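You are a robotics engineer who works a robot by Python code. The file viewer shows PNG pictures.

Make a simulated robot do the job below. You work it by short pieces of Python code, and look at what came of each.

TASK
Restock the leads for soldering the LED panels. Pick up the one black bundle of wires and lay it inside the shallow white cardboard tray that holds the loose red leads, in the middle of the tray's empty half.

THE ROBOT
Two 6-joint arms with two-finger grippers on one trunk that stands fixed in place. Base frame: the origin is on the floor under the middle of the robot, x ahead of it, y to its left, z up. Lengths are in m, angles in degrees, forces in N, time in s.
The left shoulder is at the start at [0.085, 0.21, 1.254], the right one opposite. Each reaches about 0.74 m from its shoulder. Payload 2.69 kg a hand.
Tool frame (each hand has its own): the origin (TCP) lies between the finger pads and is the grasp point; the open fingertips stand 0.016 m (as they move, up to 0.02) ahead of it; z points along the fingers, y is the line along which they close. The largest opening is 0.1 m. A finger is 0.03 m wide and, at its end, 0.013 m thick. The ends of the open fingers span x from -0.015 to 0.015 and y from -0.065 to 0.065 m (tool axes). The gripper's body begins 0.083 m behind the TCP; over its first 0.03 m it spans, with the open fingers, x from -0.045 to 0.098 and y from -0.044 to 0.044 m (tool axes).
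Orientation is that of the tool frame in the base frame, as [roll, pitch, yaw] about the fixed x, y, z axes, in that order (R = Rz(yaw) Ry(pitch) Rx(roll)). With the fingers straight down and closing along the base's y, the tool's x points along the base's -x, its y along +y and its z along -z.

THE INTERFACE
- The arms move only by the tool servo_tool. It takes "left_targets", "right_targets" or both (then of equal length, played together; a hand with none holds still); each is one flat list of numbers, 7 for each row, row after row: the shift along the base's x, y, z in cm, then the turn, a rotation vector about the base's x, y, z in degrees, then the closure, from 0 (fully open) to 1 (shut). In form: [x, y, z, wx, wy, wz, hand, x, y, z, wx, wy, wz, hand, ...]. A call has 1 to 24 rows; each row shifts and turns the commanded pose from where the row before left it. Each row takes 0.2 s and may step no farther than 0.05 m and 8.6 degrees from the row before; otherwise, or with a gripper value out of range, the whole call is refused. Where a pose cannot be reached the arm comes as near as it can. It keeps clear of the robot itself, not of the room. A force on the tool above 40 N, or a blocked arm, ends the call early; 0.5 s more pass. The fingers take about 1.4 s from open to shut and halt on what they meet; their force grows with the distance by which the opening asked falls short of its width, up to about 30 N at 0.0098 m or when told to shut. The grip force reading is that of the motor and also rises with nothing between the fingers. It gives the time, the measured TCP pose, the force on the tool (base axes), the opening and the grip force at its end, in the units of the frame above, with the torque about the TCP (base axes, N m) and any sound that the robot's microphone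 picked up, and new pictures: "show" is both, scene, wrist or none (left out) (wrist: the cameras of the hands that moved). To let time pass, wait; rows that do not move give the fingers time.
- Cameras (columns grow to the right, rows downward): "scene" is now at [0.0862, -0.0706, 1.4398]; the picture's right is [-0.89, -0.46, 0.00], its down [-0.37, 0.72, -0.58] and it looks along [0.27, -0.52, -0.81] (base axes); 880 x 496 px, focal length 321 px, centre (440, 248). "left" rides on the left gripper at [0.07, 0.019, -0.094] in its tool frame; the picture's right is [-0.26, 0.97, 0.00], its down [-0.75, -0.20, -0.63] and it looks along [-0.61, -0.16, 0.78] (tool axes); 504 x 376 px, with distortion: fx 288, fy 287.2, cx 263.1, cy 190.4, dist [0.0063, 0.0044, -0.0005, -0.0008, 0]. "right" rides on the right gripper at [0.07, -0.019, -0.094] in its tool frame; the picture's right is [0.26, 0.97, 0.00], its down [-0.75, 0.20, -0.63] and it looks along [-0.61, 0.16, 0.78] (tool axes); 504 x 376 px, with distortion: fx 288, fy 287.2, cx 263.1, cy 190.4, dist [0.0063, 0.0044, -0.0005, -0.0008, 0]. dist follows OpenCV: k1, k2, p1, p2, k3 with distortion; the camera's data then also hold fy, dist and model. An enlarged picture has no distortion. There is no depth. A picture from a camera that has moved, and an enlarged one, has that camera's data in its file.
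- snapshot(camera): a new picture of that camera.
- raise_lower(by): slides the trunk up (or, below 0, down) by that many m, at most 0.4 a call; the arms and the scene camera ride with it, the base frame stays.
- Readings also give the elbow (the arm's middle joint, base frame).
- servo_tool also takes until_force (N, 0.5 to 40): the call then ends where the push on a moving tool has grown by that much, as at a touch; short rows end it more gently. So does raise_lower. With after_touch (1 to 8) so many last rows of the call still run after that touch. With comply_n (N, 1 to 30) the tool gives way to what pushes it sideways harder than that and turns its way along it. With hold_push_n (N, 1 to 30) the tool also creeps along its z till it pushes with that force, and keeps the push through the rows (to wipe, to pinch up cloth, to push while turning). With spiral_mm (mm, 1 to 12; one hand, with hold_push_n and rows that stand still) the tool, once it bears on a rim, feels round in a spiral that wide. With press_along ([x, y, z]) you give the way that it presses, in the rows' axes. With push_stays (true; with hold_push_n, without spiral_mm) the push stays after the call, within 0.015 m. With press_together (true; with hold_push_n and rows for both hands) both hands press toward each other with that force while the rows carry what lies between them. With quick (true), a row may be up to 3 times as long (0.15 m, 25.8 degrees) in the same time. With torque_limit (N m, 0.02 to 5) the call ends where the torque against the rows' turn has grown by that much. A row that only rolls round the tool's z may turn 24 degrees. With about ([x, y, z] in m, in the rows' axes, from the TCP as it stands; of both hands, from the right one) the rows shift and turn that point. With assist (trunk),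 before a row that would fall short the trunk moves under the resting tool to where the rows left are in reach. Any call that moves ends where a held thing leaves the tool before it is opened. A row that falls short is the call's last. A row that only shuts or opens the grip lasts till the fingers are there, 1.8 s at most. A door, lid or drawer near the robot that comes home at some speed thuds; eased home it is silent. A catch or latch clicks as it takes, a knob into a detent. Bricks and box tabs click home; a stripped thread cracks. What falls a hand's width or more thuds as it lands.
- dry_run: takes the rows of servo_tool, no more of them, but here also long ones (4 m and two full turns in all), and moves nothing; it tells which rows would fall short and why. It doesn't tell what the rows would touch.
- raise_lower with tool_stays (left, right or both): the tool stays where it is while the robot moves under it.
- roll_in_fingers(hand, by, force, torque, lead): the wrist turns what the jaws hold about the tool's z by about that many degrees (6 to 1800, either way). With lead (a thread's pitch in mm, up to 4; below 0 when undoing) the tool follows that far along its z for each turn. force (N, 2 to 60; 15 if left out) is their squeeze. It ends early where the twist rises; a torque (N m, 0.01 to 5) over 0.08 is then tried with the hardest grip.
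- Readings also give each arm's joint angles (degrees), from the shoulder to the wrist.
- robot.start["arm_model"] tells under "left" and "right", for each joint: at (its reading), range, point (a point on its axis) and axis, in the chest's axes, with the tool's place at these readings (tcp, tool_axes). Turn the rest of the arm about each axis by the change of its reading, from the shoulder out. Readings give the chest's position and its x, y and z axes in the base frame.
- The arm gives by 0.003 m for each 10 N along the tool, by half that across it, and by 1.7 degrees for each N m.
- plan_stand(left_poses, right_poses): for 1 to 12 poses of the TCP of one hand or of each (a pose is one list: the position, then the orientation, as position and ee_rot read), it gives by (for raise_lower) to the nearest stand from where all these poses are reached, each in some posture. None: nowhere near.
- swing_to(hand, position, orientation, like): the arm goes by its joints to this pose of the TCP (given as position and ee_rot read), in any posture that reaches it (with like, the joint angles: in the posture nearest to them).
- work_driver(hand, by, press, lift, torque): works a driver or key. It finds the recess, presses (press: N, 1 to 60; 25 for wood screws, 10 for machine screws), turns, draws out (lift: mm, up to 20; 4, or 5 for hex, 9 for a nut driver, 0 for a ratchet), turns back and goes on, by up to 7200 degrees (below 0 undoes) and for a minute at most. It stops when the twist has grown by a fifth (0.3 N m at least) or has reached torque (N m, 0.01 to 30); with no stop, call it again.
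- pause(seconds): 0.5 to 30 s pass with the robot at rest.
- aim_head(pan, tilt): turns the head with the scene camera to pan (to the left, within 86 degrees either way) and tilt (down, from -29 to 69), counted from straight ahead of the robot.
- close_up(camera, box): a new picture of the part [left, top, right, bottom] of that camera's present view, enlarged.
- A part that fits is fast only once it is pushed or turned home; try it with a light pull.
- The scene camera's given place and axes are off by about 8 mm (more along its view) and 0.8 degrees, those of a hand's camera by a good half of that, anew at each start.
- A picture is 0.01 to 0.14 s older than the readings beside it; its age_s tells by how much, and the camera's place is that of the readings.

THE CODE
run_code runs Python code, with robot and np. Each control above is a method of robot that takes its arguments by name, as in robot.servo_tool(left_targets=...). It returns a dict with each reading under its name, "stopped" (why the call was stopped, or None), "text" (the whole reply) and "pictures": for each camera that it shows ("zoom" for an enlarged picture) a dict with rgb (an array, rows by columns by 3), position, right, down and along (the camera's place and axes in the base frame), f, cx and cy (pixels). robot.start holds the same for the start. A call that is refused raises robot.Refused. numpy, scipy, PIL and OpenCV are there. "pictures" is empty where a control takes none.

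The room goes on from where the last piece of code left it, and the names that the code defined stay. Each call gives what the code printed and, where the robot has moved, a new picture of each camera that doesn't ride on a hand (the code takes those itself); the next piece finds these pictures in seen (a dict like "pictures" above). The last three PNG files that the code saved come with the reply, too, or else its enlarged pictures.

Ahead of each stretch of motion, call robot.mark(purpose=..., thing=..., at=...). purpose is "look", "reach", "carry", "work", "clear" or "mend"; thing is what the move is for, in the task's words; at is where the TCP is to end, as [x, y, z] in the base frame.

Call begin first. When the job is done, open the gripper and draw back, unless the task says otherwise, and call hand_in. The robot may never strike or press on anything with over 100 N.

Request:
begin()

```text
The code runs in /workdir/runs/start0.
t: 0.0
left_position: [0.562, 0.2113, 0.9333]
left_ee_rot: [-179.9, 0.0, 180.0]
left_wrist_force: [1.1, 0.1, -0.4]
left_torque: [-0.01, 0.01, -0.01]
left_grip_width: 0.0998
left_grip_force: 0.0
left_joint angles: [51.3, 5.8, 0.0, 59.8, 10.4, -108.7, 12.4]
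left_elbow: [0.3223, 0.203, 1.0887]
right_position: [0.2743, -0.3172, 1.0302]
right_ee_rot: [180.0, 0.0, -180.0]
right_wrist_force: [-0.6, 0.1, -0.3]
right_torque: [-0.02, -0.01, -0.01]
right_grip_width: 0.1001
right_grip_force: 0.1
right_joint angles: [7.7, 75.2, 0.0, 128.2, -97.0, 104.8, -139.5]
right_elbow: [0.1195, -0.4865, 1.1801]
trunk travel left (down, up): [-0.805, 0.135]
chest position: [-0.0, 0.0009, 1.246]
chest axes: [[1.0, -0.0004, -0.0002], [0.0004, 1.0, 0.0001], [0.0002, -0.0001, 1.0]]
head pan, tilt: [-62.9, 54.2]
at 0 s; pictures: scene
```

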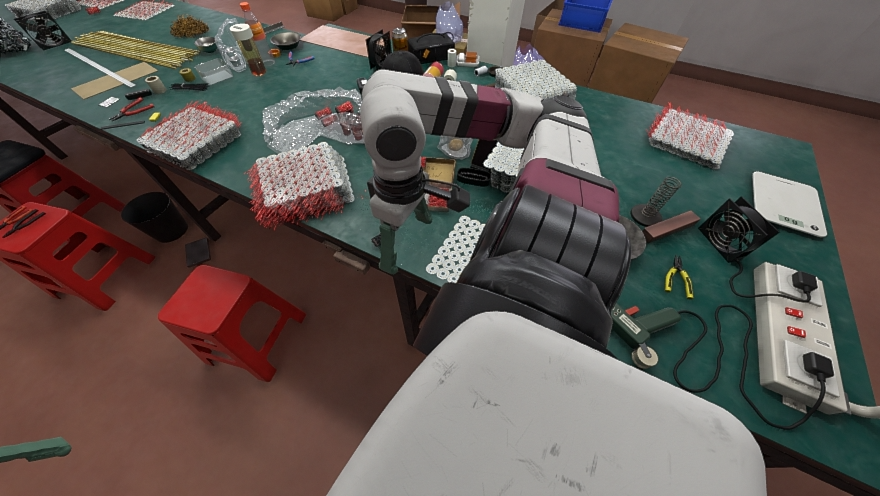

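```python
from PIL import Image
print(robot.start.keys())
print(robot.start['arm_model'])
def save(p,name):
    Image.fromarray(np.asarray(p['rgb']).astype(np.uint8)).save(name)
r=robot.snapshot(camera='right'); pr0=r['pictures']['right']; save(pr0,'right0.png')
print({k:v for k,v in pr0.items() if k!='rgb'})
r=robot.close_up(camera='scene',box=[330,100,560,300]); z=r['pictures']['zoom']; save(z,'z0.png')
print({k:v for k,v in z.items() if k!='rgb'}, z['rgb'].shape)
r=robot.close_up(camera='scene',box=[260,0,600,190]); z=r['pictures']['zoom']; save(z,'z1.png')
```

```text
dict_keys(['stopped', 'text', 't', 'left_position', 'left_ee_rot', 'left_wrist_force', 'left_torque', 'left_grip_width', 'left_grip_force', 'left_joint angles', 'left_elbow', 'right_position', 'right_ee_rot', 'right_wrist_force', 'right_torque', 'right_grip_width', 'right_grip_force', 'right_joint angles', 'right_elbow', 'trunk travel left (down, up)', 'chest position', 'chest axes', 'head pan, tilt', 'pictures', 'arm_model'])
{'left': {'at': [51.34, 5.76, 0.0, 59.75, 10.4, -108.67, 12.41], 'range': [[-66.0, 170.0], [-23.0, 147.0], [0.0, 0.0], [2.0, 144.0], [-164.0, 164.0], [-115.0, 115.0], [-172.0, 172.0]], 'point': [[0.0698, 0.1481, 0.0001], [0.0846, 0.2103, 0.0069], [0.1507, 0.2096, -0.0487], [0.322, 0.2015, -0.1577], [0.4012, 0.1892, -0.1592], [0.5615, 0.2122, -0.1079], [0.5615, 0.2122, -0.1629]], 'axis': [[0.0, -0.9554, -0.2954], [0.6246, -0.2307, 0.7461], [0.0, 0.0, 0.0], [-0.1548, -0.973, -0.1713], [-0.9252, 0.2035, -0.3204], [-0.2148, -0.9767, -0.0002], [-0.0003, -0.0001, 1.0]], 'slides': [False, False, False, False, False, False, False], 'tcp': [0.5616, 0.2122, -0.3129], 'tool_axes': [[-1.0, -0.0001, -0.0003], [-0.0001, 1.0, 0.0001], [0.0003, 0.0001, -1.0]]}, 'right': {'at': [7.73, 75.25, 0.0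, 128.21, -96.95, 104.82, -139.46], 'range': [[-66.0, 170.0], [-23.0, 147.0], [0.0, 0.0], [2.0, 144.0], [-164.0, 164.0], [-115.0, 115.0], [-172.0, 172.0]], 'point': [[0.0698, -0.1479, 0.0001], [0.0724, -0.2121, 0.0003], [0.0785, -0.2954, -0.0213], [0.1201, -0.4887, -0.0681], [0.1939, -0.4616, -0.0521], [0.2744, -0.3178, -0.0112], [0.2744, -0.3178, -0.0662]], 'axis': [[0.0, -0.9553, 0.2956], [-0.9909, -0.0397, -0.1286], [0.0, 0.0, 0.0], [-0.1142, -0.2568, 0.9597], [0.7346, 0.6285, 0.2556], [-0.6501, 0.7599, -0.0002], [0.0, -0.0002, -1.0]], 'slides': [False, False, False, False, False, False, False], 'tcp': [0.2744, -0.3178, -0.2162], 'tool_axes': [[-1.0, 0.0, 0.0], [0.0, 1.0, -0.0002], [0.0, -0.0002, -1.0]]}}
{'position': array([ 0.2047, -0.3363,  1.125 ]), 'right': array([-0.2567,  0.9665,  0.0011]), 'down': array([0.7508, 0.1988, 0.6299]), 'along': array([ 0.6086,  0.1626, -0.7766]), 'f': 288.0, 'cx': 263.1, 'cy': 190.4, 'fy': 287.2, 'dist': array([ 0.0063,  0.0044, -0.0005, -0.0008,  0.    ]), 'model': 'radial', 'age_s': 0.117}
{'position': array([ 0.0862, -0.0706,  1.4398]), 'right': array([-8.902e-01, -4.556e-01,  1.000e-04]), 'down': array([-0.3696,  0.7222, -0.5847]), 'along': array([ 0.2663, -0.5205, -0.8113]), 'f': 795.2, 'cx': 427.6, 'cy': 367.0, 'age_s': 0.123} (496, 880, 3)
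at 0 s; pictures: right0.png, z0.png, z1.png
```

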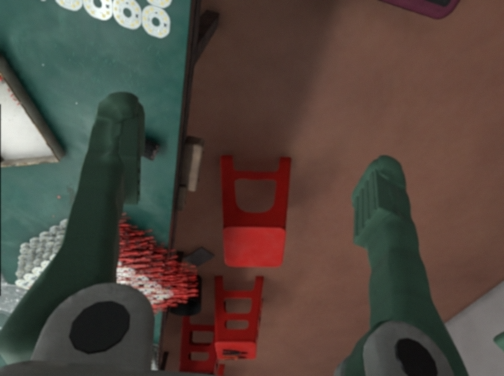

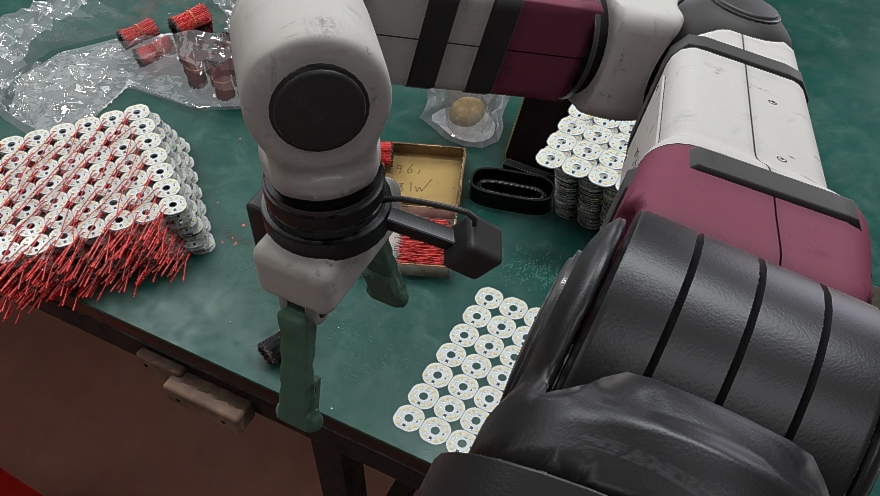

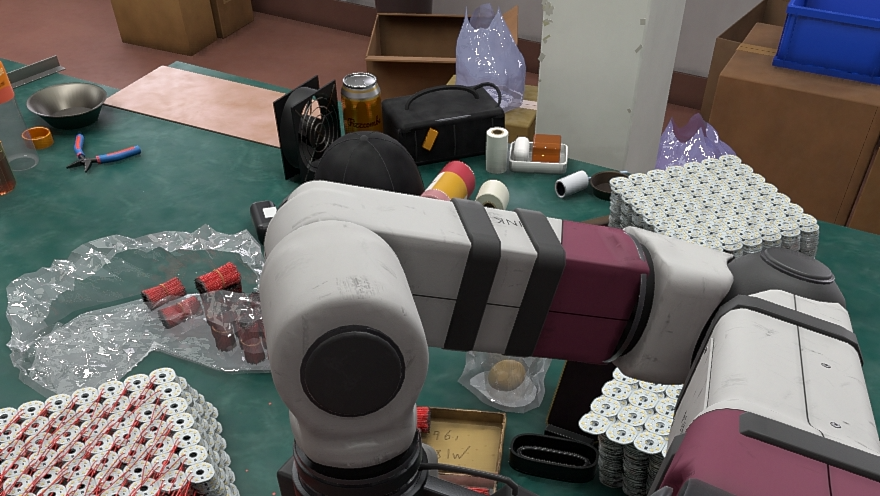

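```python
r=robot.close_up(camera='scene',box=[345,205,425,275]); zs1=r['pictures']['zoom']; save(zs1,'z0.png')
r=robot.close_up(camera='right',box=[100,100,220,200]); zr1=r['pictures']['zoom']; save(zr1,'z1.png')
r=robot.close_up(camera='right',box=[0,20,200,200]); zr2=r['pictures']['zoom']; save(zr2,'z2.png')
ps0=robot.start['pictures']['scene']
for z in (zs1,zr1,zr2): print({k:v for k,v in z.items() if k!='rgb'}, z['rgb'].shape)
```

```text
{'position': array([ 0.0862, -0.0706,  1.4398]), 'right': array([-8.902e-01, -4.556e-01,  1.000e-04]), 'down': array([-0.3696,  0.7222, -0.5847]), 'along': array([ 0.2663, -0.5205, -0.8113]), 'f': 2272.1, 'cx': 829.7, 'cy': 304.7, 'age_s': 0.123} (496, 880, 3)
{'position': array([ 0.2047, -0.3363,  1.125 ]), 'right': array([-0.2567,  0.9665,  0.0011]), 'down': array([0.7508, 0.1988, 0.6299]), 'along': array([ 0.6086,  0.1626, -0.7766]), 'f': 1082.6, 'cx': 638.2, 'cy': 340.1, 'age_s': 0.117} (376, 504, 3)
{'position': array([ 0.2047, -0.3363,  1.125 ]), 'right': array([-0.2567,  0.9665,  0.0011]), 'down': array([0.7508, 0.1988, 0.6299]), 'along': array([ 0.6086,  0.1626, -0.7766]), 'f': 603.2, 'cx': 544.5, 'cy': 356.1, 'age_s': 0.117} (376, 504, 3)
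at 0 s; pictures: z0.png, z1.png, z2.png
```

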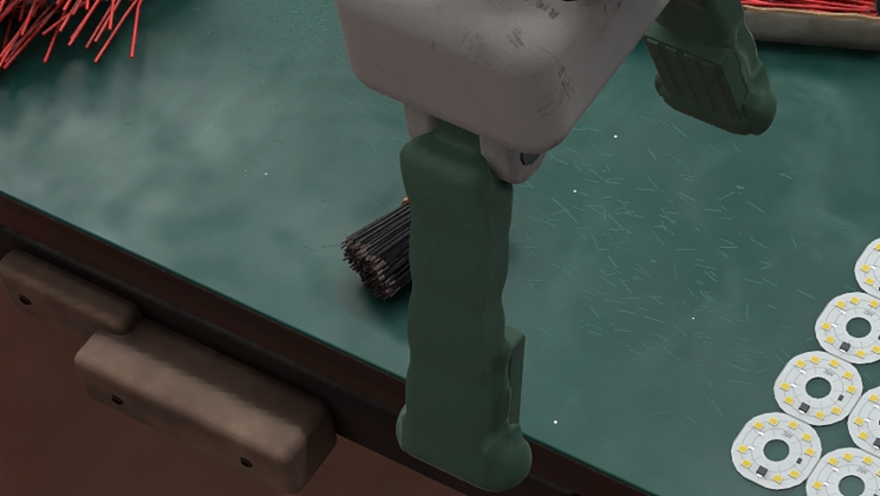

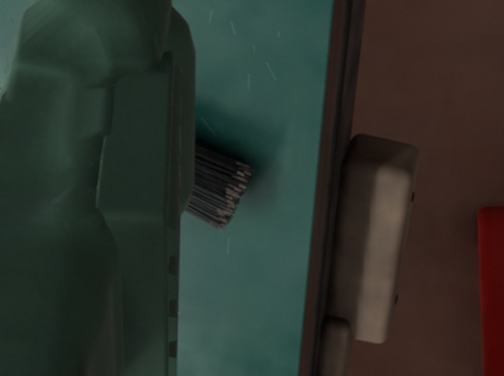

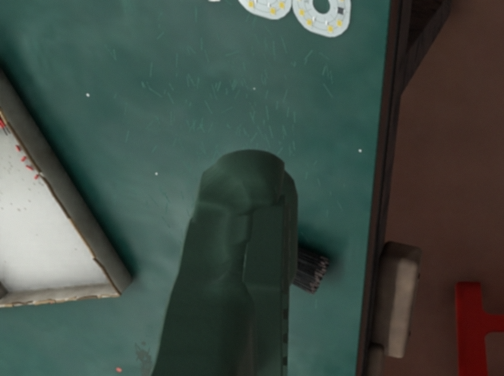

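```python
import cv2
def ray(p,u,v):
    if 'dist' in p and p.get('dist') is not None:
        K=np.array([[p['f'],0,p['cx']],[0,p.get('fy',p['f']),p['cy']],[0,0,1]])
        x,y=cv2.undistortPoints(np.array([[[u,v]]],float),K,np.array(p['dist']))[0,0]
    else:
        x=(u-p['cx'])/p['f']; y=(v-p['cy'])/p['f']
    d=np.array(p['along'])+x*np.array(p['right'])+y*np.array(p['down'])
    return np.array(p['position']),d/np.linalg.norm(d)
def tri(*obs):
    A=np.zeros((3,3));b=np.zeros(3);R=[]
    for p,u,v in obs:
        o,d=ray(p,u,v);M=np.eye(3)-np.outer(d,d);A+=M;b+=M@o;R.append((o,M))
    X=np.linalg.solve(A,b)
    return X.round(4),[round(float(np.linalg.norm(M@(X-o))),4) for o,M in R]
def onz(p,u,v,z):
    o,d=ray(p,u,v);return (o+d*(z-o[2])/d[2]).round(4)
def proj(p,X):
    d=np.array(X)-p['position'];return (round(p['cx']+p['f']*(d@p['right'])/(d@p['along']),1),round(p['cy']+p['f']*(d@p['down'])/(d@p['along']),1))
for a,b in [((616,136),(88,95)),((575,191),(156,174)),((555,422),(360,150)),((693,318),(254,88)),((777,450),(322,5))]:
    print(tri((zs1,*a),(zr2,*b)))
print(tri((zs1,368,268),(zr1,235,195)))
```

```text
(array([ 0.4051, -0.5656,  0.7398]), [0.0271, 0.0271])
(array([ 0.5093, -0.626 ,  0.5831]), [0.0019, 0.0019])
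(array([ 0.3616, -0.4077,  0.775 ]), [0.0046, 0.0046])
(array([ 0.3364, -0.4616,  0.7871]), [0.004, 0.004])
(array([ 0.2855, -0.4267,  0.7891]), [0.0026, 0.0026])
(array([ 0.4537, -0.4291,  0.7789]), [0.0057, 0.0057])
at 0 s; pictures: none, as the robot has not moved
```

```python
for a in [(616,136),(575,191),(555,422),(693,318),(266,173),(777,450)]: print('s',a,onz(zs1,*a,0.775))
for b in [(88,95),(156,174),(360,150),(254,88),(322,5),(131,282),(120,294),(0,70),(0,306)]: print('r',b,onz(zr2,*b,0.775))
r=robot.close_up(camera='scene',box=[395,140,495,225]); zs2=r['pictures']['zoom']; save(zs2,'z0.png')
r=robot.snapshot(camera='left'); save(r['pictures']['left'],'z1.png')
```

```text
s (616, 136) [ 0.413  -0.5305  0.775 ]
s (575, 191) [ 0.4131 -0.5004  0.775 ]
s (555, 422) [ 0.3665 -0.4088  0.775 ]
s (693, 318) [ 0.3454 -0.4695  0.775 ]
s (266, 173) [ 0.5211 -0.4548  0.775 ]
s (777, 450) [ 0.2925 -0.4339  0.775 ]
r (88, 95) [ 0.364  -0.5546  0.775 ]
r (156, 174) [ 0.4027 -0.5244  0.775 ]
r (360, 150) [ 0.3566 -0.4072  0.775 ]
r (254, 88) [ 0.3366 -0.4658  0.775 ]
r (322, 5) [ 0.2862 -0.4311  0.775 ]
r (131, 282) [ 0.4882 -0.551   0.775 ]
r (120, 294) [ 0.5006 -0.5599  0.775 ]
r (0, 70) [ 0.3622 -0.5978  0.775 ]
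r (0, 306) [ 0.5328 -0.6426  0.775 ]
at 0 s; pictures: z0.png, z1.png
```

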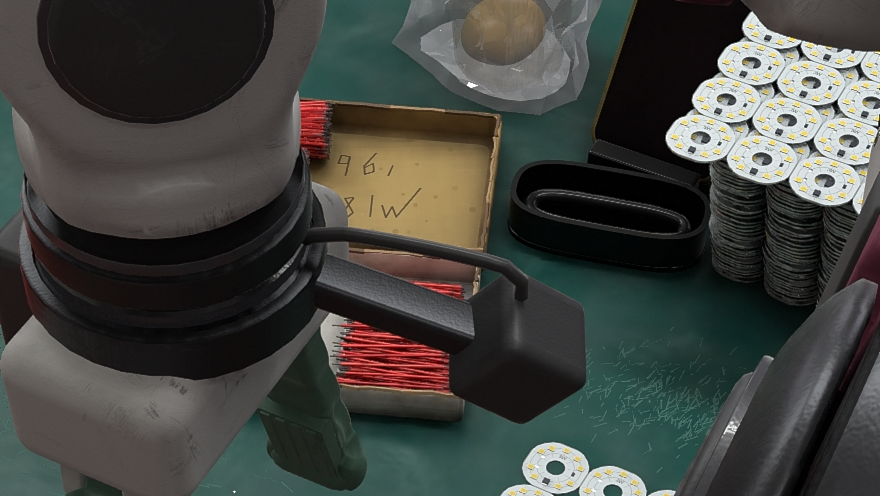

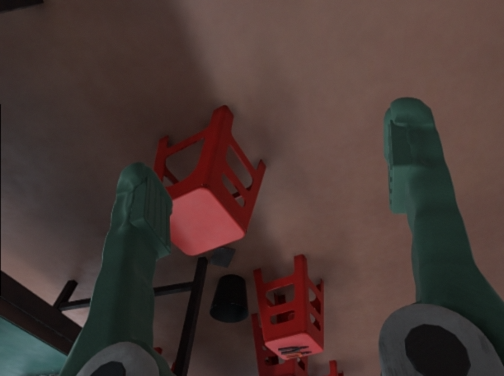

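```python
for p,a,b in [(zr1,(248,168),(196,143)),(zr1,(222,227),(186,209)),(zs1,(346,241),(408,205)),(zs1,(388,297),(412,282))]:
    A=onz(p,*a,0.787);B=onz(p,*b,0.787);d=B-A;print(A,B,np.degrees(np.arctan2(d[1],d[0])))
for a in [(463,400),(345,390),(478,262),(355,250),(500,115),(330,100)]: print(a,onz(zs2,*a,0.795))
print(robot.dry_run(right_targets=[16,-12,-10,0,0,-90,0])['text'])
```

```text
[ 0.4289 -0.4201  0.787 ] [ 0.4233 -0.438   0.787 ] -107.37224848409238
[ 0.4569 -0.4284  0.787 ] [ 0.4522 -0.4413  0.787 ] -110.01876039378385
[ 0.469 -0.435  0.787] [ 0.4582 -0.4592  0.787 ] -114.05029852960512
[ 0.4416 -0.421   0.787 ] [ 0.4376 -0.4304  0.787 ] -113.05130091647301
(463, 400) [ 0.3364 -0.6131  0.795 ]
(345, 390) [ 0.3884 -0.5936  0.795 ]
(478, 262) [ 0.3706 -0.6994  0.795 ]
(355, 250) [ 0.4288 -0.6792  0.795 ]
(500, 115) [ 0.4091 -0.8054  0.795 ]
(330, 100) [ 0.4952 -0.7752  0.795 ]
every row is in reach
at 0 s; pictures: scene
```

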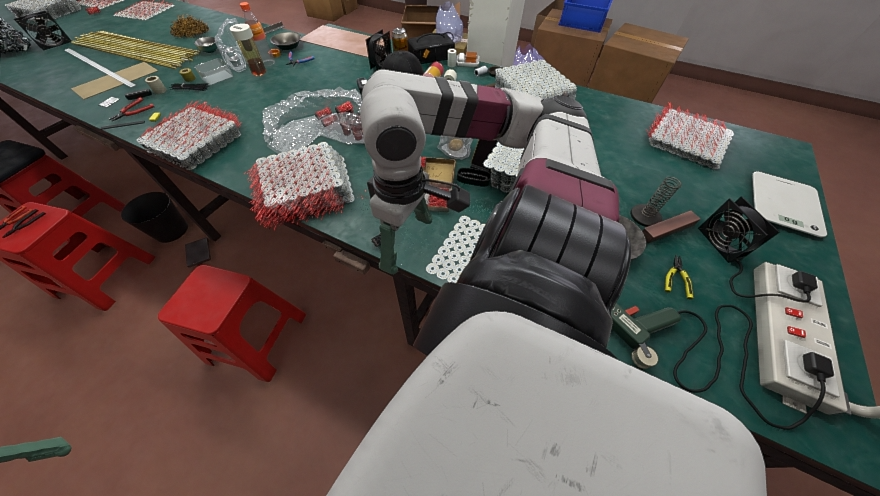

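```python
from scipy.spatial.transform import Rotation as Rot
def Rtool(az,tilt):
    # fingers lean toward azimuth az by tilt, camera side (tool x) opposite
    a=np.radians(az);t=np.radians(tilt);h=np.array([np.cos(a),np.sin(a),0]);up=np.array([0,0,1.])
    z=h*np.sin(t)-up*np.cos(t);x=-h*np.cos(t)-up*np.sin(t);y=np.cross(z,x)
    return Rot.from_matrix(np.c_[x,y,z])
def pose(p,R): return [float(v) for v in p]+[float(v) for v in R.as_euler('xyz',degrees=True)]
for tilt in (0,10,15,20,25,30):
    r=robot.plan_stand(right_poses=[pose([0.44,-0.455,0.792],Rtool(-112,tilt)),pose([0.47,-0.612,0.795],Rtool(-69,tilt)),pose([0.47,-0.612,0.86],Rtool(-69,tilt))])
    print(tilt,r['text'])
for uv in [(353,200),(325,143),(340,185),(340,212),(275,228),(255,165)]:
    print(uv,onz(ps0,*uv,0.775),onz(ps0,*uv,0.83))
for uv in [(122,218),(197,270),(70,220),(20,245)]:
    print(uv,onz(pr0,*uv,0.775),onz(pr0,*uv,0.83))
```

```text
0 by: None
10 by: None
15 by: None
20 by: None
25 by: None
30 by: -0.1
(353, 200) [ 0.6034 -0.5344  0.775 ] [ 0.5606 -0.4961  0.83  ]
(325, 143) [ 0.8439 -0.7072  0.775 ] [ 0.7812 -0.6545  0.83  ]
(340, 185) [ 0.6747 -0.5672  0.775 ] [ 0.626  -0.5262  0.83  ]
(340, 212) [ 0.6081 -0.4803  0.775 ] [ 0.5649 -0.4464  0.83  ]
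(275, 228) [ 0.7274 -0.3547  0.775 ] [ 0.6743 -0.3312  0.83  ]
(255, 165) [ 0.968  -0.5184  0.775 ] [ 0.8951 -0.4814  0.83  ]
(122, 218) [ 0.5984 -0.4781  0.775 ] [ 0.5365 -0.4559  0.83  ]
(197, 270) [ 0.7133 -0.3385  0.775 ] [ 0.6334 -0.3382  0.83  ]
(70, 220) [ 0.6256 -0.563   0.775 ] [ 0.5595 -0.5274  0.83  ]
(20, 245) [ 0.7177 -0.6597  0.775 ] [ 0.6371 -0.6089  0.83  ]
at 0 s; pictures: scene
```

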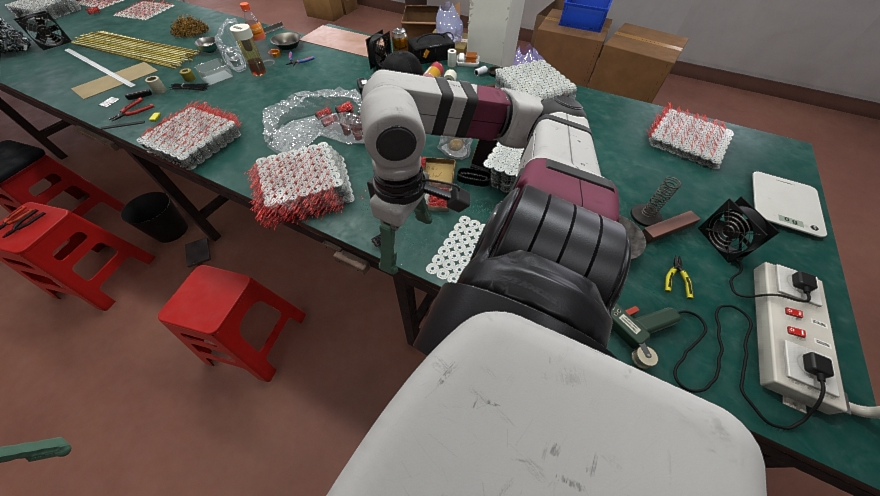

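```python
from scipy.optimize import least_squares
M=robot.start['arm_model']['right']
def fk(q,chest_z=1.246):
    R=np.eye(3);t=np.zeros(3);pts=[]
    for i in range(7):
        p=np.array(M['point'][i]);a=np.array(M['axis'][i]);pts.append(R@p+t)
        if np.linalg.norm(a)<.5: continue
        Ri=Rot.from_rotvec(a/np.linalg.norm(a)*np.radians(q[i]-M['at'][i])).as_matrix()
        t=t+R@(p-Ri@p);R=R@Ri
    c=np.array([0,0.0009,chest_z])
    return R@np.array(M['tcp'])+t+c,Rot.from_matrix(R@np.array(M['tool_axes']).T),np.array(pts)+c
idx=[0,1,3,4,5,6];rg=np.array(M['range'])[idx]
def ik(p,R,q0,cz):
    def full(x):
        q=np.zeros(7);q[idx]=x;return q
    def f(x):
        P,Rr,_=fk(full(x),cz);return np.r_[(P-p)*100,(Rr*R.inv()).as_rotvec()*20]
    s=least_squares(f,np.clip(np.array(q0)[idx],rg[:,0]+.1,rg[:,1]-.1),bounds=(rg[:,0],rg[:,1]))
    return full(s.x),np.linalg.norm(s.fun)
from scipy.spatial.transform import Slerp
def track(p0,R0,p1,R1,q,cz0,cz1,n=8):
    sl=Slerp([0,1],Rot.concatenate([R0,R1]));w=0
    for s in np.linspace(0,1,n+1)[1:]:
        q,e=ik(np.array(p0)*(1-s)+np.array(p1)*s,sl(s),q,cz0*(1-s)+cz1*s);w=max(w,e)
    return q,w
P0=np.array(robot.start['right_position']);R0=Rot.from_euler('xyz',robot.start['right_ee_rot'],degrees=True)
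for tilt in (20,25,30,35):
  for by in (-0.1,-0.15):
    cz=1.246+by
    G=[0.44,-0.455,0.792];T=[0.47,-0.612,0.795]
    q1,w1=track(P0+[0,0,by],R0,G,Rtool(-112,tilt),M['at'],cz,cz)
    q2,w2=track(G,Rtool(-112,tilt),T,Rtool(-69,tilt),q1,cz,cz,4)
    print(tilt,by,q1.round(0),round(w1,2),fk(q1,cz)[2][3].round(2),'|',q2.round(0),round(w2,2),fk(q2,cz)[2][3].round(2))
```

```text
20 -0.1 [  28.   44.    0.   68. -159.  105.  -80.] 0.0 [ 0.22 -0.4   0.98] | [  40.   55.    0.   21. -147.   64. -149.] 0.0 [ 0.25 -0.43  1.05]
20 -0.15 [  30.   48.    0.   73. -156.  113.  -79.] 0.34 [ 0.23 -0.41  0.95] | [  37.   60.    0.   35. -144.   75. -145.] 0.0 [ 0.23 -0.44  1.01]
25 -0.1 [  28.   42.    0.   69. -164.  107.  -79.] 0.59 [ 0.23 -0.39  0.98] | [  33.   55.    0.   34. -149.   65. -141.] 0.0 [ 0.23 -0.43  1.03]
25 -0.15 [  31.   45.    0.   75. -163.  115.  -80.] 1.1 [ 0.23 -0.4   0.94] | [  32.   60.    0.   44. -146.   75. -139.] 0.0 [ 0.22 -0.44  1.  ]
30 -0.1 [  27.   43.    0.   72. -164.  108.  -79.] 2.19 [ 0.22 -0.39  0.98] | [  29.   55.    0.   43. -153.   65. -135.] 1.42 [ 0.21 -0.43  1.02]
30 -0.15 [  30.   45.    0.   76. -164.  115.  -80.] 1.86 [ 0.23 -0.4   0.94] | [  28.   59.    0.   52. -149.   74. -133.] 0.59 [ 0.2  -0.45  0.99]
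35 -0.1 [  26.   43.    0.   74. -164.  108.  -79.] 3.79 [ 0.22 -0.4   0.98] | [  25.   54.    0.   50. -158.   65. -129.] 2.95 [ 0.2  -0.43  1.01]
35 -0.15 [  29.   46.    0.   78. -164.  115.  -80.] 3.05 [ 0.22 -0.4   0.94] | [  25.   59.    0.   58. -154.   73. -128.] 2.07 [ 0.19 -0.45  0.98]
at 0 s; pictures: none, as the robot has not moved
```

```python
for tilt in (14,17,20):
  for by in (-0.1,-0.12,-0.14):
    cz=1.246+by
    G=np.array([0.44,-0.455,0.792]);T=np.array([0.47,-0.612,0.795])
    Rg=Rtool(-112,tilt);Rt=Rtool(-69,tilt)
    seq=[(P0+[0,0,by],R0),(G-0.08*Rg.as_matrix()[:,2],Rg),(G,Rg),(G+[0,0,.06],Rg),(T+[0,0,.06],Rt),(T,Rt)]
    q=M['at'];print(tilt,by)
    for a,b in zip(seq,seq[1:]):
        q,w=track(*a,*b,q,cz,cz,5);print('   ',q.round(0),round(w,2))
```

```text
14 -0.1
    [  33.   50.    0.   75. -147.  115.  -76.] 0.55
    [  27.   46.    0.   66. -151.  102.  -80.] 0.0
    [  30.   51.    0.   72. -146.  111.  -78.] 0.0
    [  46.   60.    0.   19. -145.   75. -153.] 0.0
    [  49.   56.    0.    4. -145.   60. -158.] 0.75
14 -0.12
    [  33.   53.    0.   76. -144.  115.  -76.] 1.01
    [  28.   48.    0.   68. -150.  105.  -79.] 0.08
    [  31.   53.    0.   74. -145.  113.  -78.] 0.0
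    [  46.   62.    0.   24. -144.   79. -152.] 0.0
    [  51.   57.    0.    4. -146.   63. -158.] 0.32
14 -0.14
    [  33.   55.    0.   77. -140.  115.  -75.] 1.61
    [  29.   50.    0.   70. -148.  108.  -79.] 0.9
    [  32.   55.    0.   75. -143.  115.  -77.] 0.31
    [  46.   63.    0.   27. -144.   83. -151.] 0.0
    [  50.   58.    0.   10. -146.   69. -157.] 0.0
17 -0.1
    [  33.   49.    0.   75. -150.  115.  -76.] 1.15
    [  28.   45.    0.   67. -155.  103.  -80.] 0.0
    [  30.   50.    0.   73. -151.  113.  -78.] 0.0
    [  41.   60.    0.   29. -144.   77. -148.] 0.0
    [  49.   55.    0.    4. -147.   59. -157.] 0.14
17 -0.12
    [  33.   51.    0.   77. -147.  115.  -76.] 1.61
    [  28.   47.    0.   69. -154.  107.  -79.] 0.75
    [  32.   52.    0.   75. -149.  115.  -78.] 0.09
    [  41.   62.    0.   33. -143.   80. -147.] 0.0
    [  43.   57.    0.   18. -145.   67. -152.] 0.0
17 -0.14
    [  33.   54.    0.   78. -143.  115.  -75.] 2.34
    [  29.   48.    0.   71. -152.  110.  -79.] 1.59
    [  32.   54.    0.   76. -145.  115.  -77.] 0.92
    [  42.   63.    0.   35. -143.   83. -147.] 0.0
    [  41.   59.    0.   25. -144.   73. -150.] 0.0
20 -0.1
    [  33.   47.    0.   76. -154.  115.  -77.] 1.75
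    [  28.   44.    0.   68. -159.  105.  -80.] 0.48
    [  31.   49.    0.   74. -155.  114.  -79.] 0.0
    [  37.   60.    0.   36. -144.   77. -144.] 0.0
    [  40.   55.    0.   21. -147.   64. -149.] 0.0
20 -0.12
    [  33.   50.    0.   77. -150.  115.  -76.] 2.24
    [  29.   45.    0.   70. -158.  108.  -79.] 1.41
    [  32.   51.    0.   75. -152.  115.  -78.] 0.68
    [  37.   62.    0.   39. -143.   80. -144.] 0.0
    [  38.   57.    0.   28. -146.   69. -146.] 0.0
20 -0.14
    [  33.   53.    0.   79. -146.  115.  -75.] 3.05
    [  30.   47.    0.   72. -156.  111.  -79.] 2.27
    [  32.   54.    0.   77. -148.  115.  -78.] 1.52
    [  38.   64.    0.   41. -143.   83. -143.] 0.0
    [  37.   59.    0.   33. -145.   73. -145.] 0.0
at 0 s; pictures: none, as the robot has not moved
```

```python
for tilt in (15,18,20):
  for by in (0,-0.04,-0.08):
    cz=1.246+by
    G=np.array([0.44,-0.455,0.795]);T=np.array([0.47,-0.612,0.797])
    Rg=Rtool(-112,tilt);Rt=Rtool(-69,tilt)
    seq=[(P0+[0,0,by],R0),(G+[0.005,0.012,0.08],Rg),(G,Rg),(G+[0,0,.06],Rg),(T+[0,0,.13+by],Rt)]
    q=M['at'];print(tilt,by)
    for a,b in zip(seq,seq[1:]):
        q,w=track(*a,*b,q,cz,cz,5);print('   ',q.round(0),round(w,2))
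```

```text
15 0
    [  28.   43.    0.   64. -155.  101.  -79.] 0.0
    [  29.   38.    0.   46. -160.   83.  -84.] 0.0
    [  27.   43.    0.   60. -155.   96.  -81.] 0.0
    [  47.   58.    0.   13. -146.   68. -155.] 0.0
15 -0.04
    [  29.   46.    0.   70. -152.  107.  -78.] 0.0
    [  27.   41.    0.   56. -157.   92.  -82.] 0.0
    [  28.   46.    0.   67. -152.  103.  -80.] 0.0
    [  47.   58.    0.   13. -146.   68. -155.] 0.0
15 -0.08
    [  31.   49.    0.   73. -149.  113.  -77.] 0.19
    [  27.   44.    0.   64. -154.   99.  -80.] 0.0
    [  29.   50.    0.   71. -149.  109.  -78.] 0.0
    [  47.   58.    0.   13. -146.   68. -155.] 0.0
18 0
    [  28.   42.    0.   65. -159.  102.  -79.] 0.0
    [  29.   37.    0.   46. -164.   84.  -82.] 0.0
    [  27.   41.    0.   61. -160.   97.  -81.] 0.0
    [  40.   58.    0.   26. -145.   71. -149.] 0.0
18 -0.04
    [  30.   45.    0.   71. -156.  109.  -78.] 0.0
    [  27.   40.    0.   57. -161.   93.  -81.] 0.0
    [  28.   45.    0.   68. -156.  104.  -79.] 0.0
    [  40.   58.    0.   26. -145.   71. -149.] 0.0
18 -0.08
    [  32.   48.    0.   74. -153.  115.  -78.] 0.69
    [  28.   43.    0.   65. -158.  101.  -80.] 0.0
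    [  30.   48.    0.   72. -153.  111.  -79.] 0.0
    [  40.   58.    0.   26. -145.   71. -149.] 0.0
20 0
    [  29.   41.    0.   66. -162.  103.  -79.] 0.0
    [  29.   37.    0.   47. -164.   84.  -82.] 0.61
    [  28.   41.    0.   62. -162.   98.  -80.] 0.41
    [  37.   58.    0.   31. -145.   72. -146.] 0.0
20 -0.04
    [  30.   44.    0.   71. -159.  110.  -78.] 0.14
    [  28.   39.    0.   57. -164.   94.  -81.] 0.0
    [  28.   44.    0.   68. -159.  105.  -79.] 0.0
    [  37.   58.    0.   31. -145.   72. -146.] 0.0
20 -0.08
    [  32.   47.    0.   75. -156.  115.  -78.] 1.02
    [  28.   42.    0.   65. -161.  102.  -80.] 0.0
    [  30.   47.    0.   73. -156.  112.  -79.] 0.0
    [  37.   58.    0.   31. -145.   72. -146.] 0.0
at 0 s; pictures: none, as the robot has not moved
```

```python
robot.mark(purpose='reach',thing='black bundle of wires',at=[0.44,-0.455,0.795])
r=robot.raise_lower(by=-0.10);print(r['text']);last=r
r=robot.snapshot(camera='right'); pr1=r['pictures']['right']; save(pr1,'z0.png')
r=robot.close_up(camera='scene',box=[320,130,480,250]); zs3=r['pictures']['zoom']; save(zs3,'z1.png')
```

```text
t: 1.8
left_position: [0.5632, 0.2128, 0.8348]
left_ee_rot: [-179.9, 0.0, 180.0]
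left_wrist_force: [0.2, 0.2, 0.1]
left_torque: [0.01, 0.01, 0.01]
left_grip_width: 0.0998
left_grip_force: 0.0
left_joint angles: [51.3, 5.8, 0.0, 59.9, 10.4, -108.8, 12.4]
left_elbow: [0.3226, 0.2055, 0.9899]
right_position: [0.2738, -0.3182, 0.9322]
right_ee_rot: [180.0, 0.0, -180.0]
right_wrist_force: [-0.4, -0.3, -0.6]
right_torque: [0.03, 0.0, 0.0]
right_grip_width: 0.1001
right_grip_force: 0.0
right_joint angles: [7.8, 75.3, 0.0, 128.2, -96.9, 104.8, -139.4]
right_elbow: [0.1196, -0.4876, 1.0783]
trunk travel left (down, up): [-0.705, 0.235]
chest position: [0.0014, -0.0012, 1.1463]
chest axes: [[1.0, 0.0, 0.0002], [0.0, 1.0, 0.0], [-0.0002, 0.0, 1.0]]
head pan, tilt: [-62.9, 54.2]
at 2 s; pictures: scene, z0.png, z1.png
```

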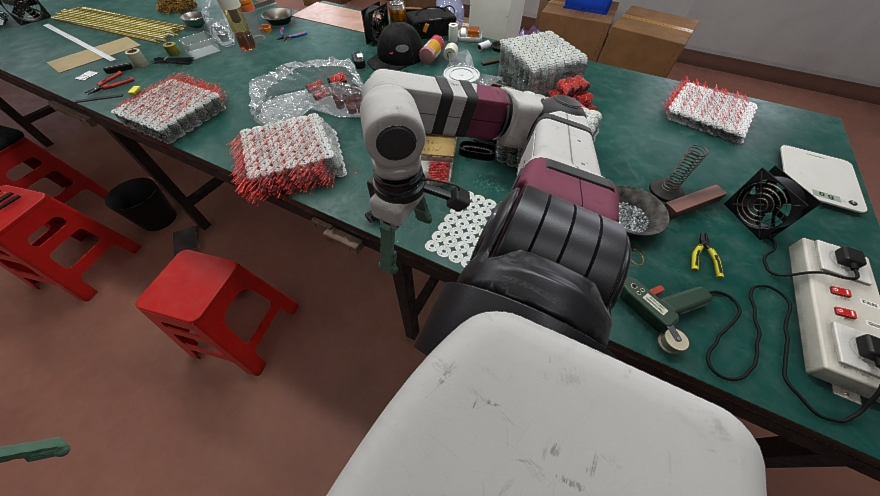

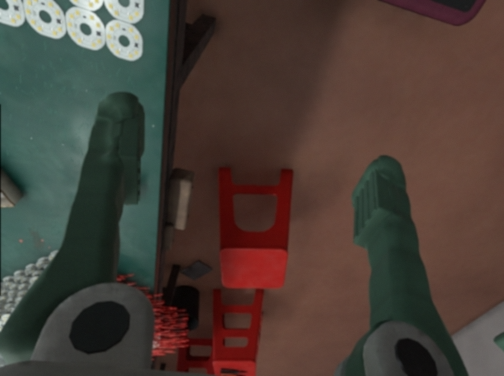

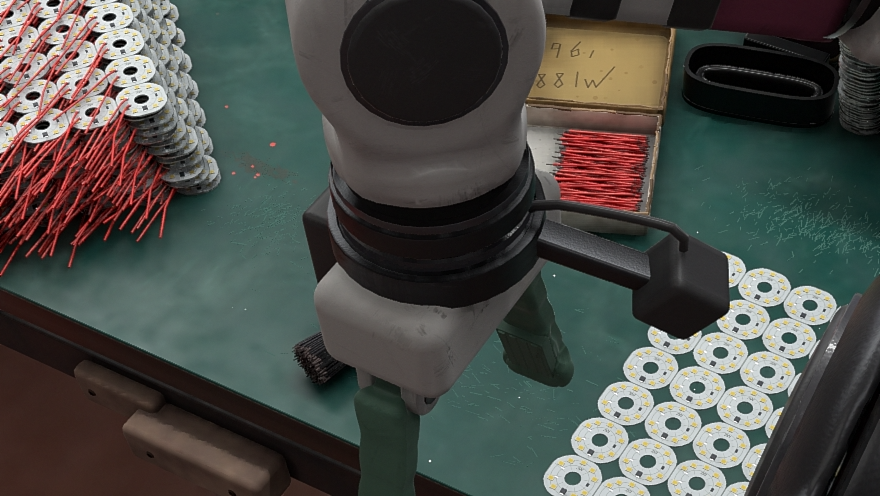

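```python
def cur(r=None):
    r=r or last
    return np.array(r['right_position']),Rot.from_euler('xyz',r['right_ee_rot'],degrees=True)
def ease(n):
    v=np.ones(n)
    if n>=4: v[0]=v[-1]=.5
    if n>=8: v[0]=v[-1]=.35;v[1]=v[-2]=.75
    return np.cumsum(v)/v.sum()
def rows_from(P,R,poses):
    out=[]
    for p,Rr,g in poses:
        out+=list((p-P)*100)+list((Rr*R.inv()).as_rotvec(degrees=True))+[g];P,R=p,Rr
    return [float(v) for v in out]
def line(p0,R0,p1,R1,g0,g1,n):
    sl=Slerp([0,1],Rot.concatenate([R0,R1]))
    return [(np.array(p0)*(1-s)+np.array(p1)*s,sl(min(s,1)),g0*(1-s)+g1*s) for s in ease(n)]
def check(poses):
    q=last['right_joint angles']
    for p,Rr,g in poses:
        q,e=ik(p,Rr,q,last['chest position'][2]);print(p.round(3),q.round(0),round(e,2))
P,R=cur()
ps=line(P,R,[0.444,-0.443,0.875],Rtool(-112,10),0,0.35,16)
check(ps)
rows=rows_from(P,R,ps)
d=robot.dry_run(right_targets=rows)['text'];print(d)
if 'every row is in reach' in d:
    last=robot.servo_tool(right_targets=rows,show='wrist');print(last['text'])
    pr2=last['pictures']['right'];save(pr2,'z0.png')
    zs4=robot.close_up(camera='scene',box=[320,130,480,250])['pictures']['zoom']; save(zs4,'z1.png')
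```

```text
[ 0.278 -0.321  0.931] [   8.   76.    0.  127.  -97.  104. -138.] 0.0
[ 0.287 -0.328  0.928] [   8.   75.    0.  125.  -99.  105. -134.] 0.0
[ 0.299 -0.337  0.924] [   9.   73.    0.  122. -101.  106. -129.] 0.0
[ 0.311 -0.345  0.92 ] [  10.   71.    0.  119. -104.  108. -125.] 0.0
[ 0.323 -0.354  0.916] [  11.   70.    0.  116. -107.  109. -120.] 0.0
[ 0.335 -0.363  0.912] [  13.   68.    0.  112. -110.  110. -115.] 0.0
[ 0.347 -0.372  0.908] [  14.   66.    0.  109. -113.  111. -111.] 0.0
[ 0.359 -0.381  0.904] [  16.   64.    0.  105. -116.  112. -107.] 0.0
[ 0.371 -0.389  0.9  ] [  18.   63.    0.  102. -120.  113. -102.] 0.0
[ 0.383 -0.398  0.896] [  20.   61.    0.   98. -123.  114.  -98.] 0.0
[ 0.395 -0.407  0.892] [  22.   59.    0.   94. -126.  114.  -94.] 0.0
[ 0.407 -0.416  0.887] [  24.   58.    0.   89. -130.  114.  -89.] 0.0
[ 0.419 -0.425  0.883] [  26.   56.    0.   84. -133.  114.  -85.] 0.0
[ 0.431 -0.433  0.879] [  28.   55.    0.   79. -137.  114.  -81.] 0.0
[ 0.44  -0.44   0.876] [  30.   54.    0.   75. -139.  113.  -78.] 0.0
[ 0.444 -0.443  0.875] [  31.   53.    0.   73. -140.  112.  -76.] 0.0
every row is in reach
t: 5.8
left_position: [0.5628, 0.2126, 0.8343]
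left_ee_rot: [-179.9, 0.0, 180.0]
left_wrist_force: [-0.2, -0.2, 0.6]
left_torque: [-0.02, 0.01, 0.0]
left_grip_width: 0.0998
left_grip_force: 0.1
left_joint angles: [51.4, 5.8, 0.0, 59.7, 10.4, -108.7, 12.4]
left_elbow: [0.3244, 0.2026, 0.9899]
right_position: [0.4455, -0.4435, 0.8729]
right_ee_rot: [-180.0, 10.1, 68.0]
right_wrist_force: [-0.8, -0.8, 0.4]
right_torque: [0.01, -0.01, 0.02]
right_grip_width: 0.0645
right_grip_force: 0.0
right_joint angles: [31.5, 52.8, 0.0, 73.2, -141.1, 112.4, -76.1]
right_elbow: [0.2251, -0.4253, 1.0235]
right joints allow a turn about the tool's z of: [240.0, -90.0]
trunk travel left (down, up): [-0.705, 0.235]
chest position: [0.0018, -0.0014, 1.1463]
chest axes: [[1.0, 0.0, -0.0002], [0.0, 1.0, 0.0002], [0.0002, -0.0002, 1.0]]
head pan, tilt: [-62.9, 54.2]
at 6 s; pictures: scene, z0.png, z1.png
```

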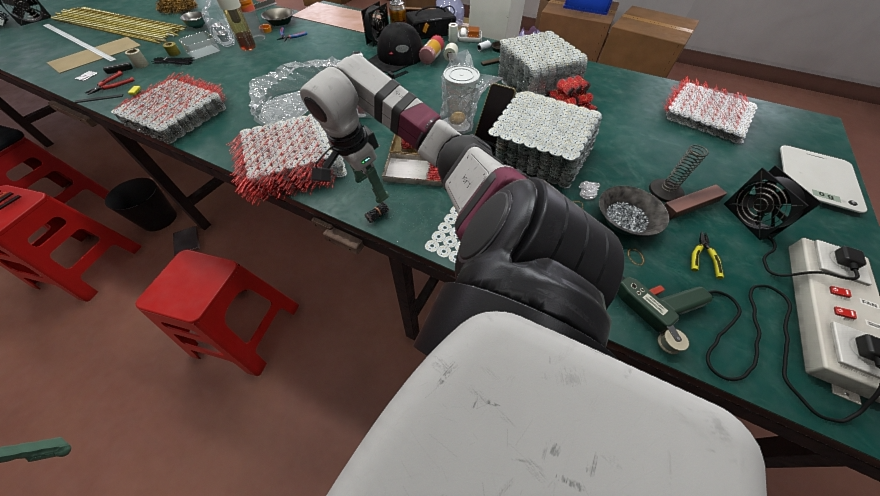

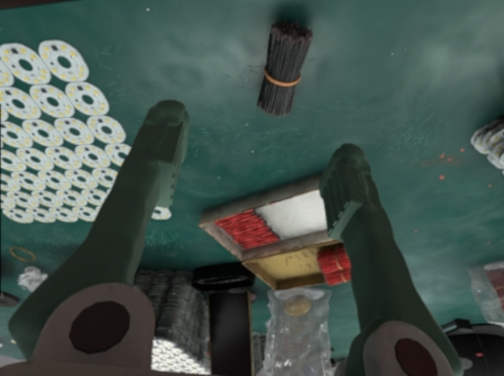

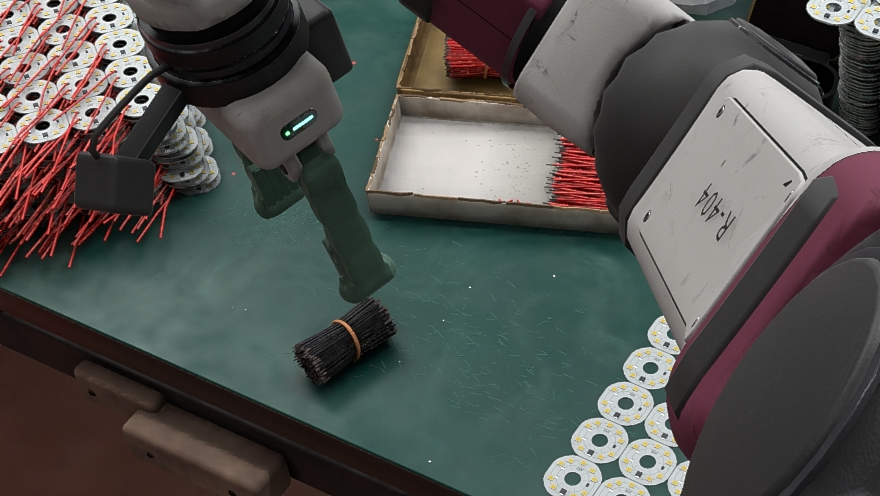

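```python
zr3=robot.close_up(camera='right',box=[200,5,370,132])['pictures']['zoom']; 
zr4=robot.close_up(camera='right',box=[190,160,360,287])['pictures']['zoom'];
zs5=robot.close_up(camera='scene',box=[355,150,455,230])['pictures']['zoom']; save(zs5,'z2.png')
def save2(p,name,k=2):
    im=Image.fromarray(np.asarray(p['rgb']).astype(np.uint8));im.resize((im.width*k,im.height*k),Image.LANCZOS).save(name)
save2(zr3,'z0.png');save2(zr4,'z1.png')
zr5=robot.close_up(camera='right',box=[0,0,300,224])['pictures']['zoom'];
```

```text
at 6 s; pictures: z2.png, z0.png, z1.png
```

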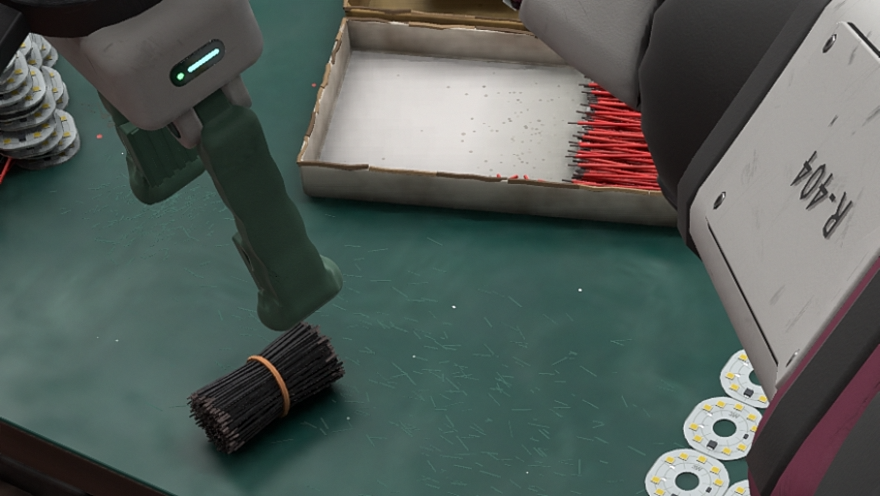

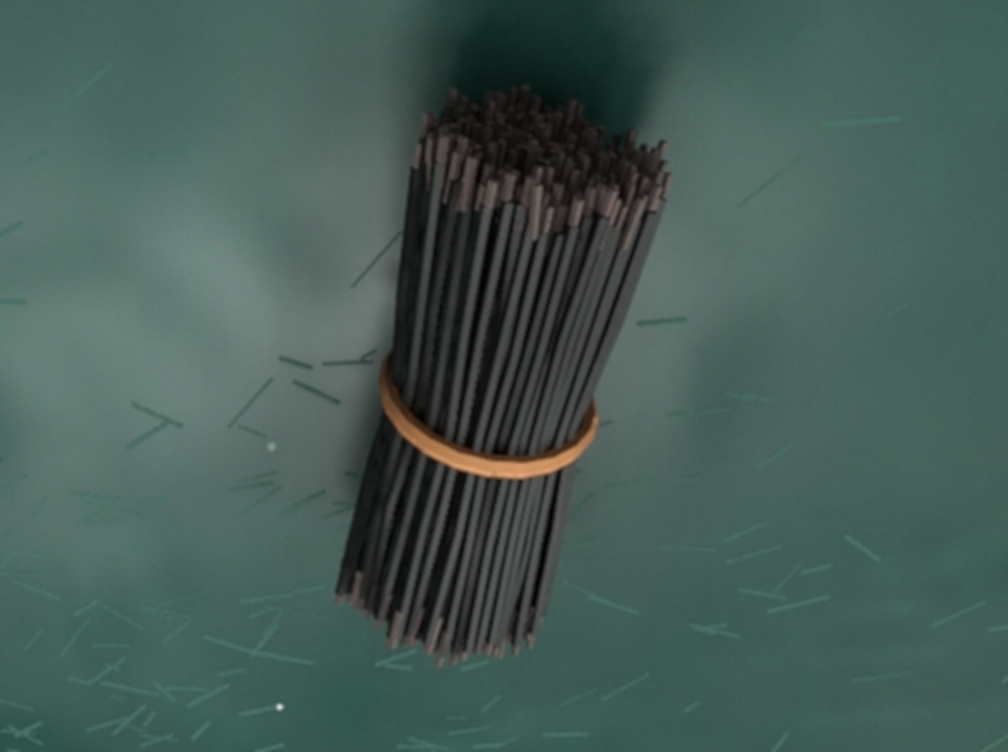

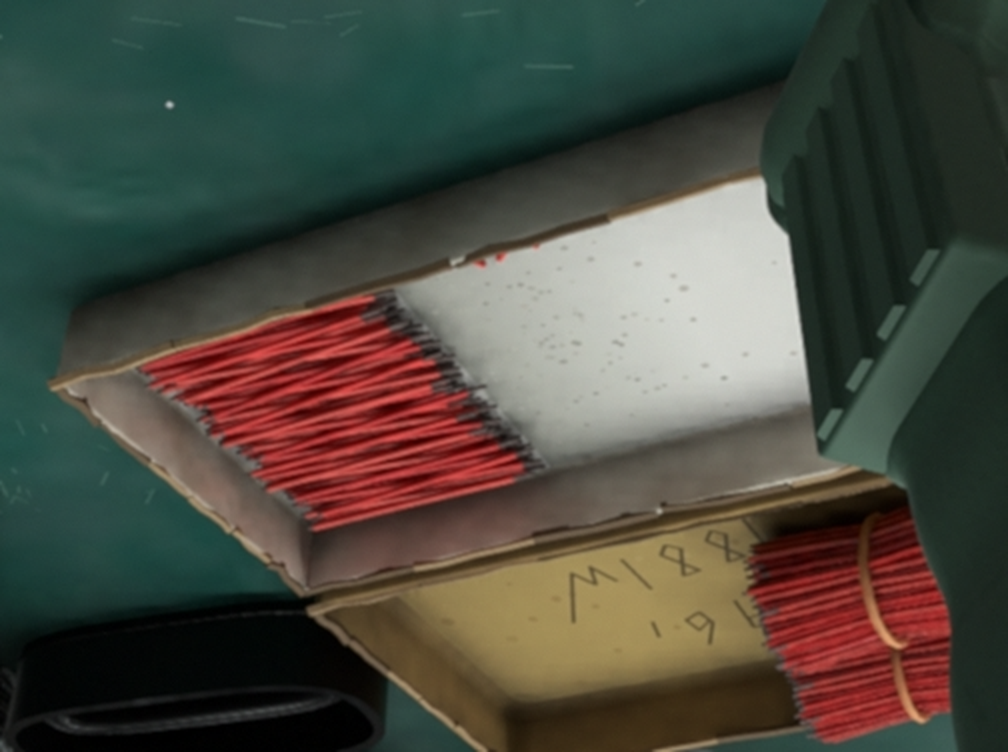

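```python
def h(u,v): return ((u+.5)/2-.5,(v+.5)/2-.5)
pts={'A':[('r',zr2,88,95),('s',zs5,580,290),('r',zr4,*h(169,104))],
'B':[('s',zs1,616,136),('r',zr2,156,174),('s',zs5,454,307),('r',zr3,*h(280,707))],
'C':[('s',zs1,575,191),('s',zs5,414,356),('r',zr3,*h(271,446))],
'D':[('s',zs1,555,422),('r',zr2,360,150),('s',zs4,430,461),('r',pr2,148,9)],
'E':[('s',zs1,693,318),('r',zr2,254,88),('s',zs5,527,472)],
'F':[('s',zs1,266,173),('s',zs5,117,340),('r',pr2,393,53)],
't1':[('s',zs5,298,163),('r',zr2,121,294)],
't2':[('s',zs3,661,112),('r',zr4,*h(303,592))],
't3':[('s',zs5,505,178),('r',zr4,*h(458,261))]}
for k,o in pts.items(): print(k,tri(*[x[1:] for x in o]))
def corr(p,c):
    B=np.c_[p['right'],p['down'],p['along']];q=dict(p);q['position']=p['position']+B@c[:3]
    B2=B@Rot.from_rotvec(c[3:]).as_matrix();q['right'],q['down'],q['along']=B2.T;return q
def BA(pts):
    names=list(pts)
    X0=np.concatenate([tri(*[x[1:] for x in pts[k]])[0] for k in names])
    def f(x):
        C={'s':x[:6],'r':x[6:12]};zt=x[12];res=list(x[:3]/.006)+list(x[3:6]/np.radians(.6))+list(x[6:9]/.003)+list(x[9:12]/np.radians(.35))
        for i,k in enumerate(names):
            X=x[13+3*i:16+3*i]
            if len(k)==1: res.append((X[2]-zt)/.0003)
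            for c,p,u,v in pts[k]:
                o,d=ray(corr(p,C[c]),u,v);e=np.cross(d,X-o);res+=list(e/(.001 if c=='s' else .0006))
        return np.array(res)
    s=least_squares(f,np.r_[np.zeros(12),.775,X0])
    cov=np.linalg.inv(s.jac.T@s.jac)
    print('cost',s.cost,'cs',s.x[:6].round(4),'cr',s.x[6:12].round(4),'zt',s.x[12].round(4),'+-',np.sqrt(cov[12,12]).round(4))
    for i,k in enumerate(names): print(k,s.x[13+3*i:16+3*i].round(4))
    return s.x[:6],s.x[6:12],s.x[12]
cs,cr,zt=BA(pts)
Z3=corr(zr3,cr);S5=corr(zs5,cs);Z4=corr(zr4,cr)
print('near end',tri((Z3,*h(545,155)),(S5,213,423)))
print('band ctr',tri((Z3,*h(489,398)),(S5,266,387)))
zc=zt+.0135
for uv in [(379,380),(599,420),(418,140),(672,175),(337,590),(545,625)]: print(uv,onz(Z3,*h(*uv),zc))
```

```text
A (array([ 0.3768, -0.5695,  0.7509]), [0.0018, 0.0068, 0.0063])
B (array([ 0.4167, -0.5298,  0.7541]), [0.0128, 0.006, 0.0104, 0.0277])
C (array([ 0.4169, -0.4876,  0.7636]), [0.0171, 0.015, 0.0321])
D (array([ 0.3703, -0.4118,  0.7577]), [0.0058, 0.0057, 0.0039, 0.008])
E (array([ 0.3403, -0.4653,  0.7781]), [0.0039, 0.0045, 0.0016])
F (array([ 0.5168, -0.4463,  0.7784]), [0.0057, 0.004, 0.0087])
t1 (array([ 0.4971, -0.5558,  0.785 ]), [0.0042, 0.0042])
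t2 (array([ 0.3762, -0.7196,  0.7684]), [0.0072, 0.0072])
t3 (array([ 0.427 , -0.5963,  0.7688]), [0.007, 0.007])
cost 819.9631355260483 cs [-0.0095 -0.008   0.0117 -0.0235  0.0016 -0.0091] cr [-0.0073  0.0108  0.009   0.0119  0.0227  0.0126] zt 0.7562 +- 0.0036
A [ 0.3794 -0.5588  0.7564]
B [ 0.4168 -0.5179  0.756 ]
C [ 0.4192 -0.4783  0.7561]
D [ 0.372  -0.4088  0.7563]
E [ 0.3514 -0.4652  0.7562]
F [ 0.525  -0.4545  0.7562]
t1 [ 0.5085 -0.5523  0.7671]
t2 [ 0.3788 -0.697   0.7757]
t3 [ 0.4255 -0.579   0.7807]
near end (array([ 0.459 , -0.4283,  0.7677]), [0.006, 0.006])
band ctr (array([ 0.4509, -0.4507,  0.7709]), [0.0063, 0.0063])
(379, 380) [ 0.4374 -0.4547  0.7697]
(599, 420) [ 0.4616 -0.462   0.7697]
(418, 140) [ 0.4442 -0.4307  0.7697]
(672, 175) [ 0.4696 -0.4369  0.7697]
(337, 590) [ 0.4292 -0.4803  0.7697]
(545, 625) [ 0.4543 -0.4879  0.7697]
at 6 s; pictures: none, as the robot has not moved
```

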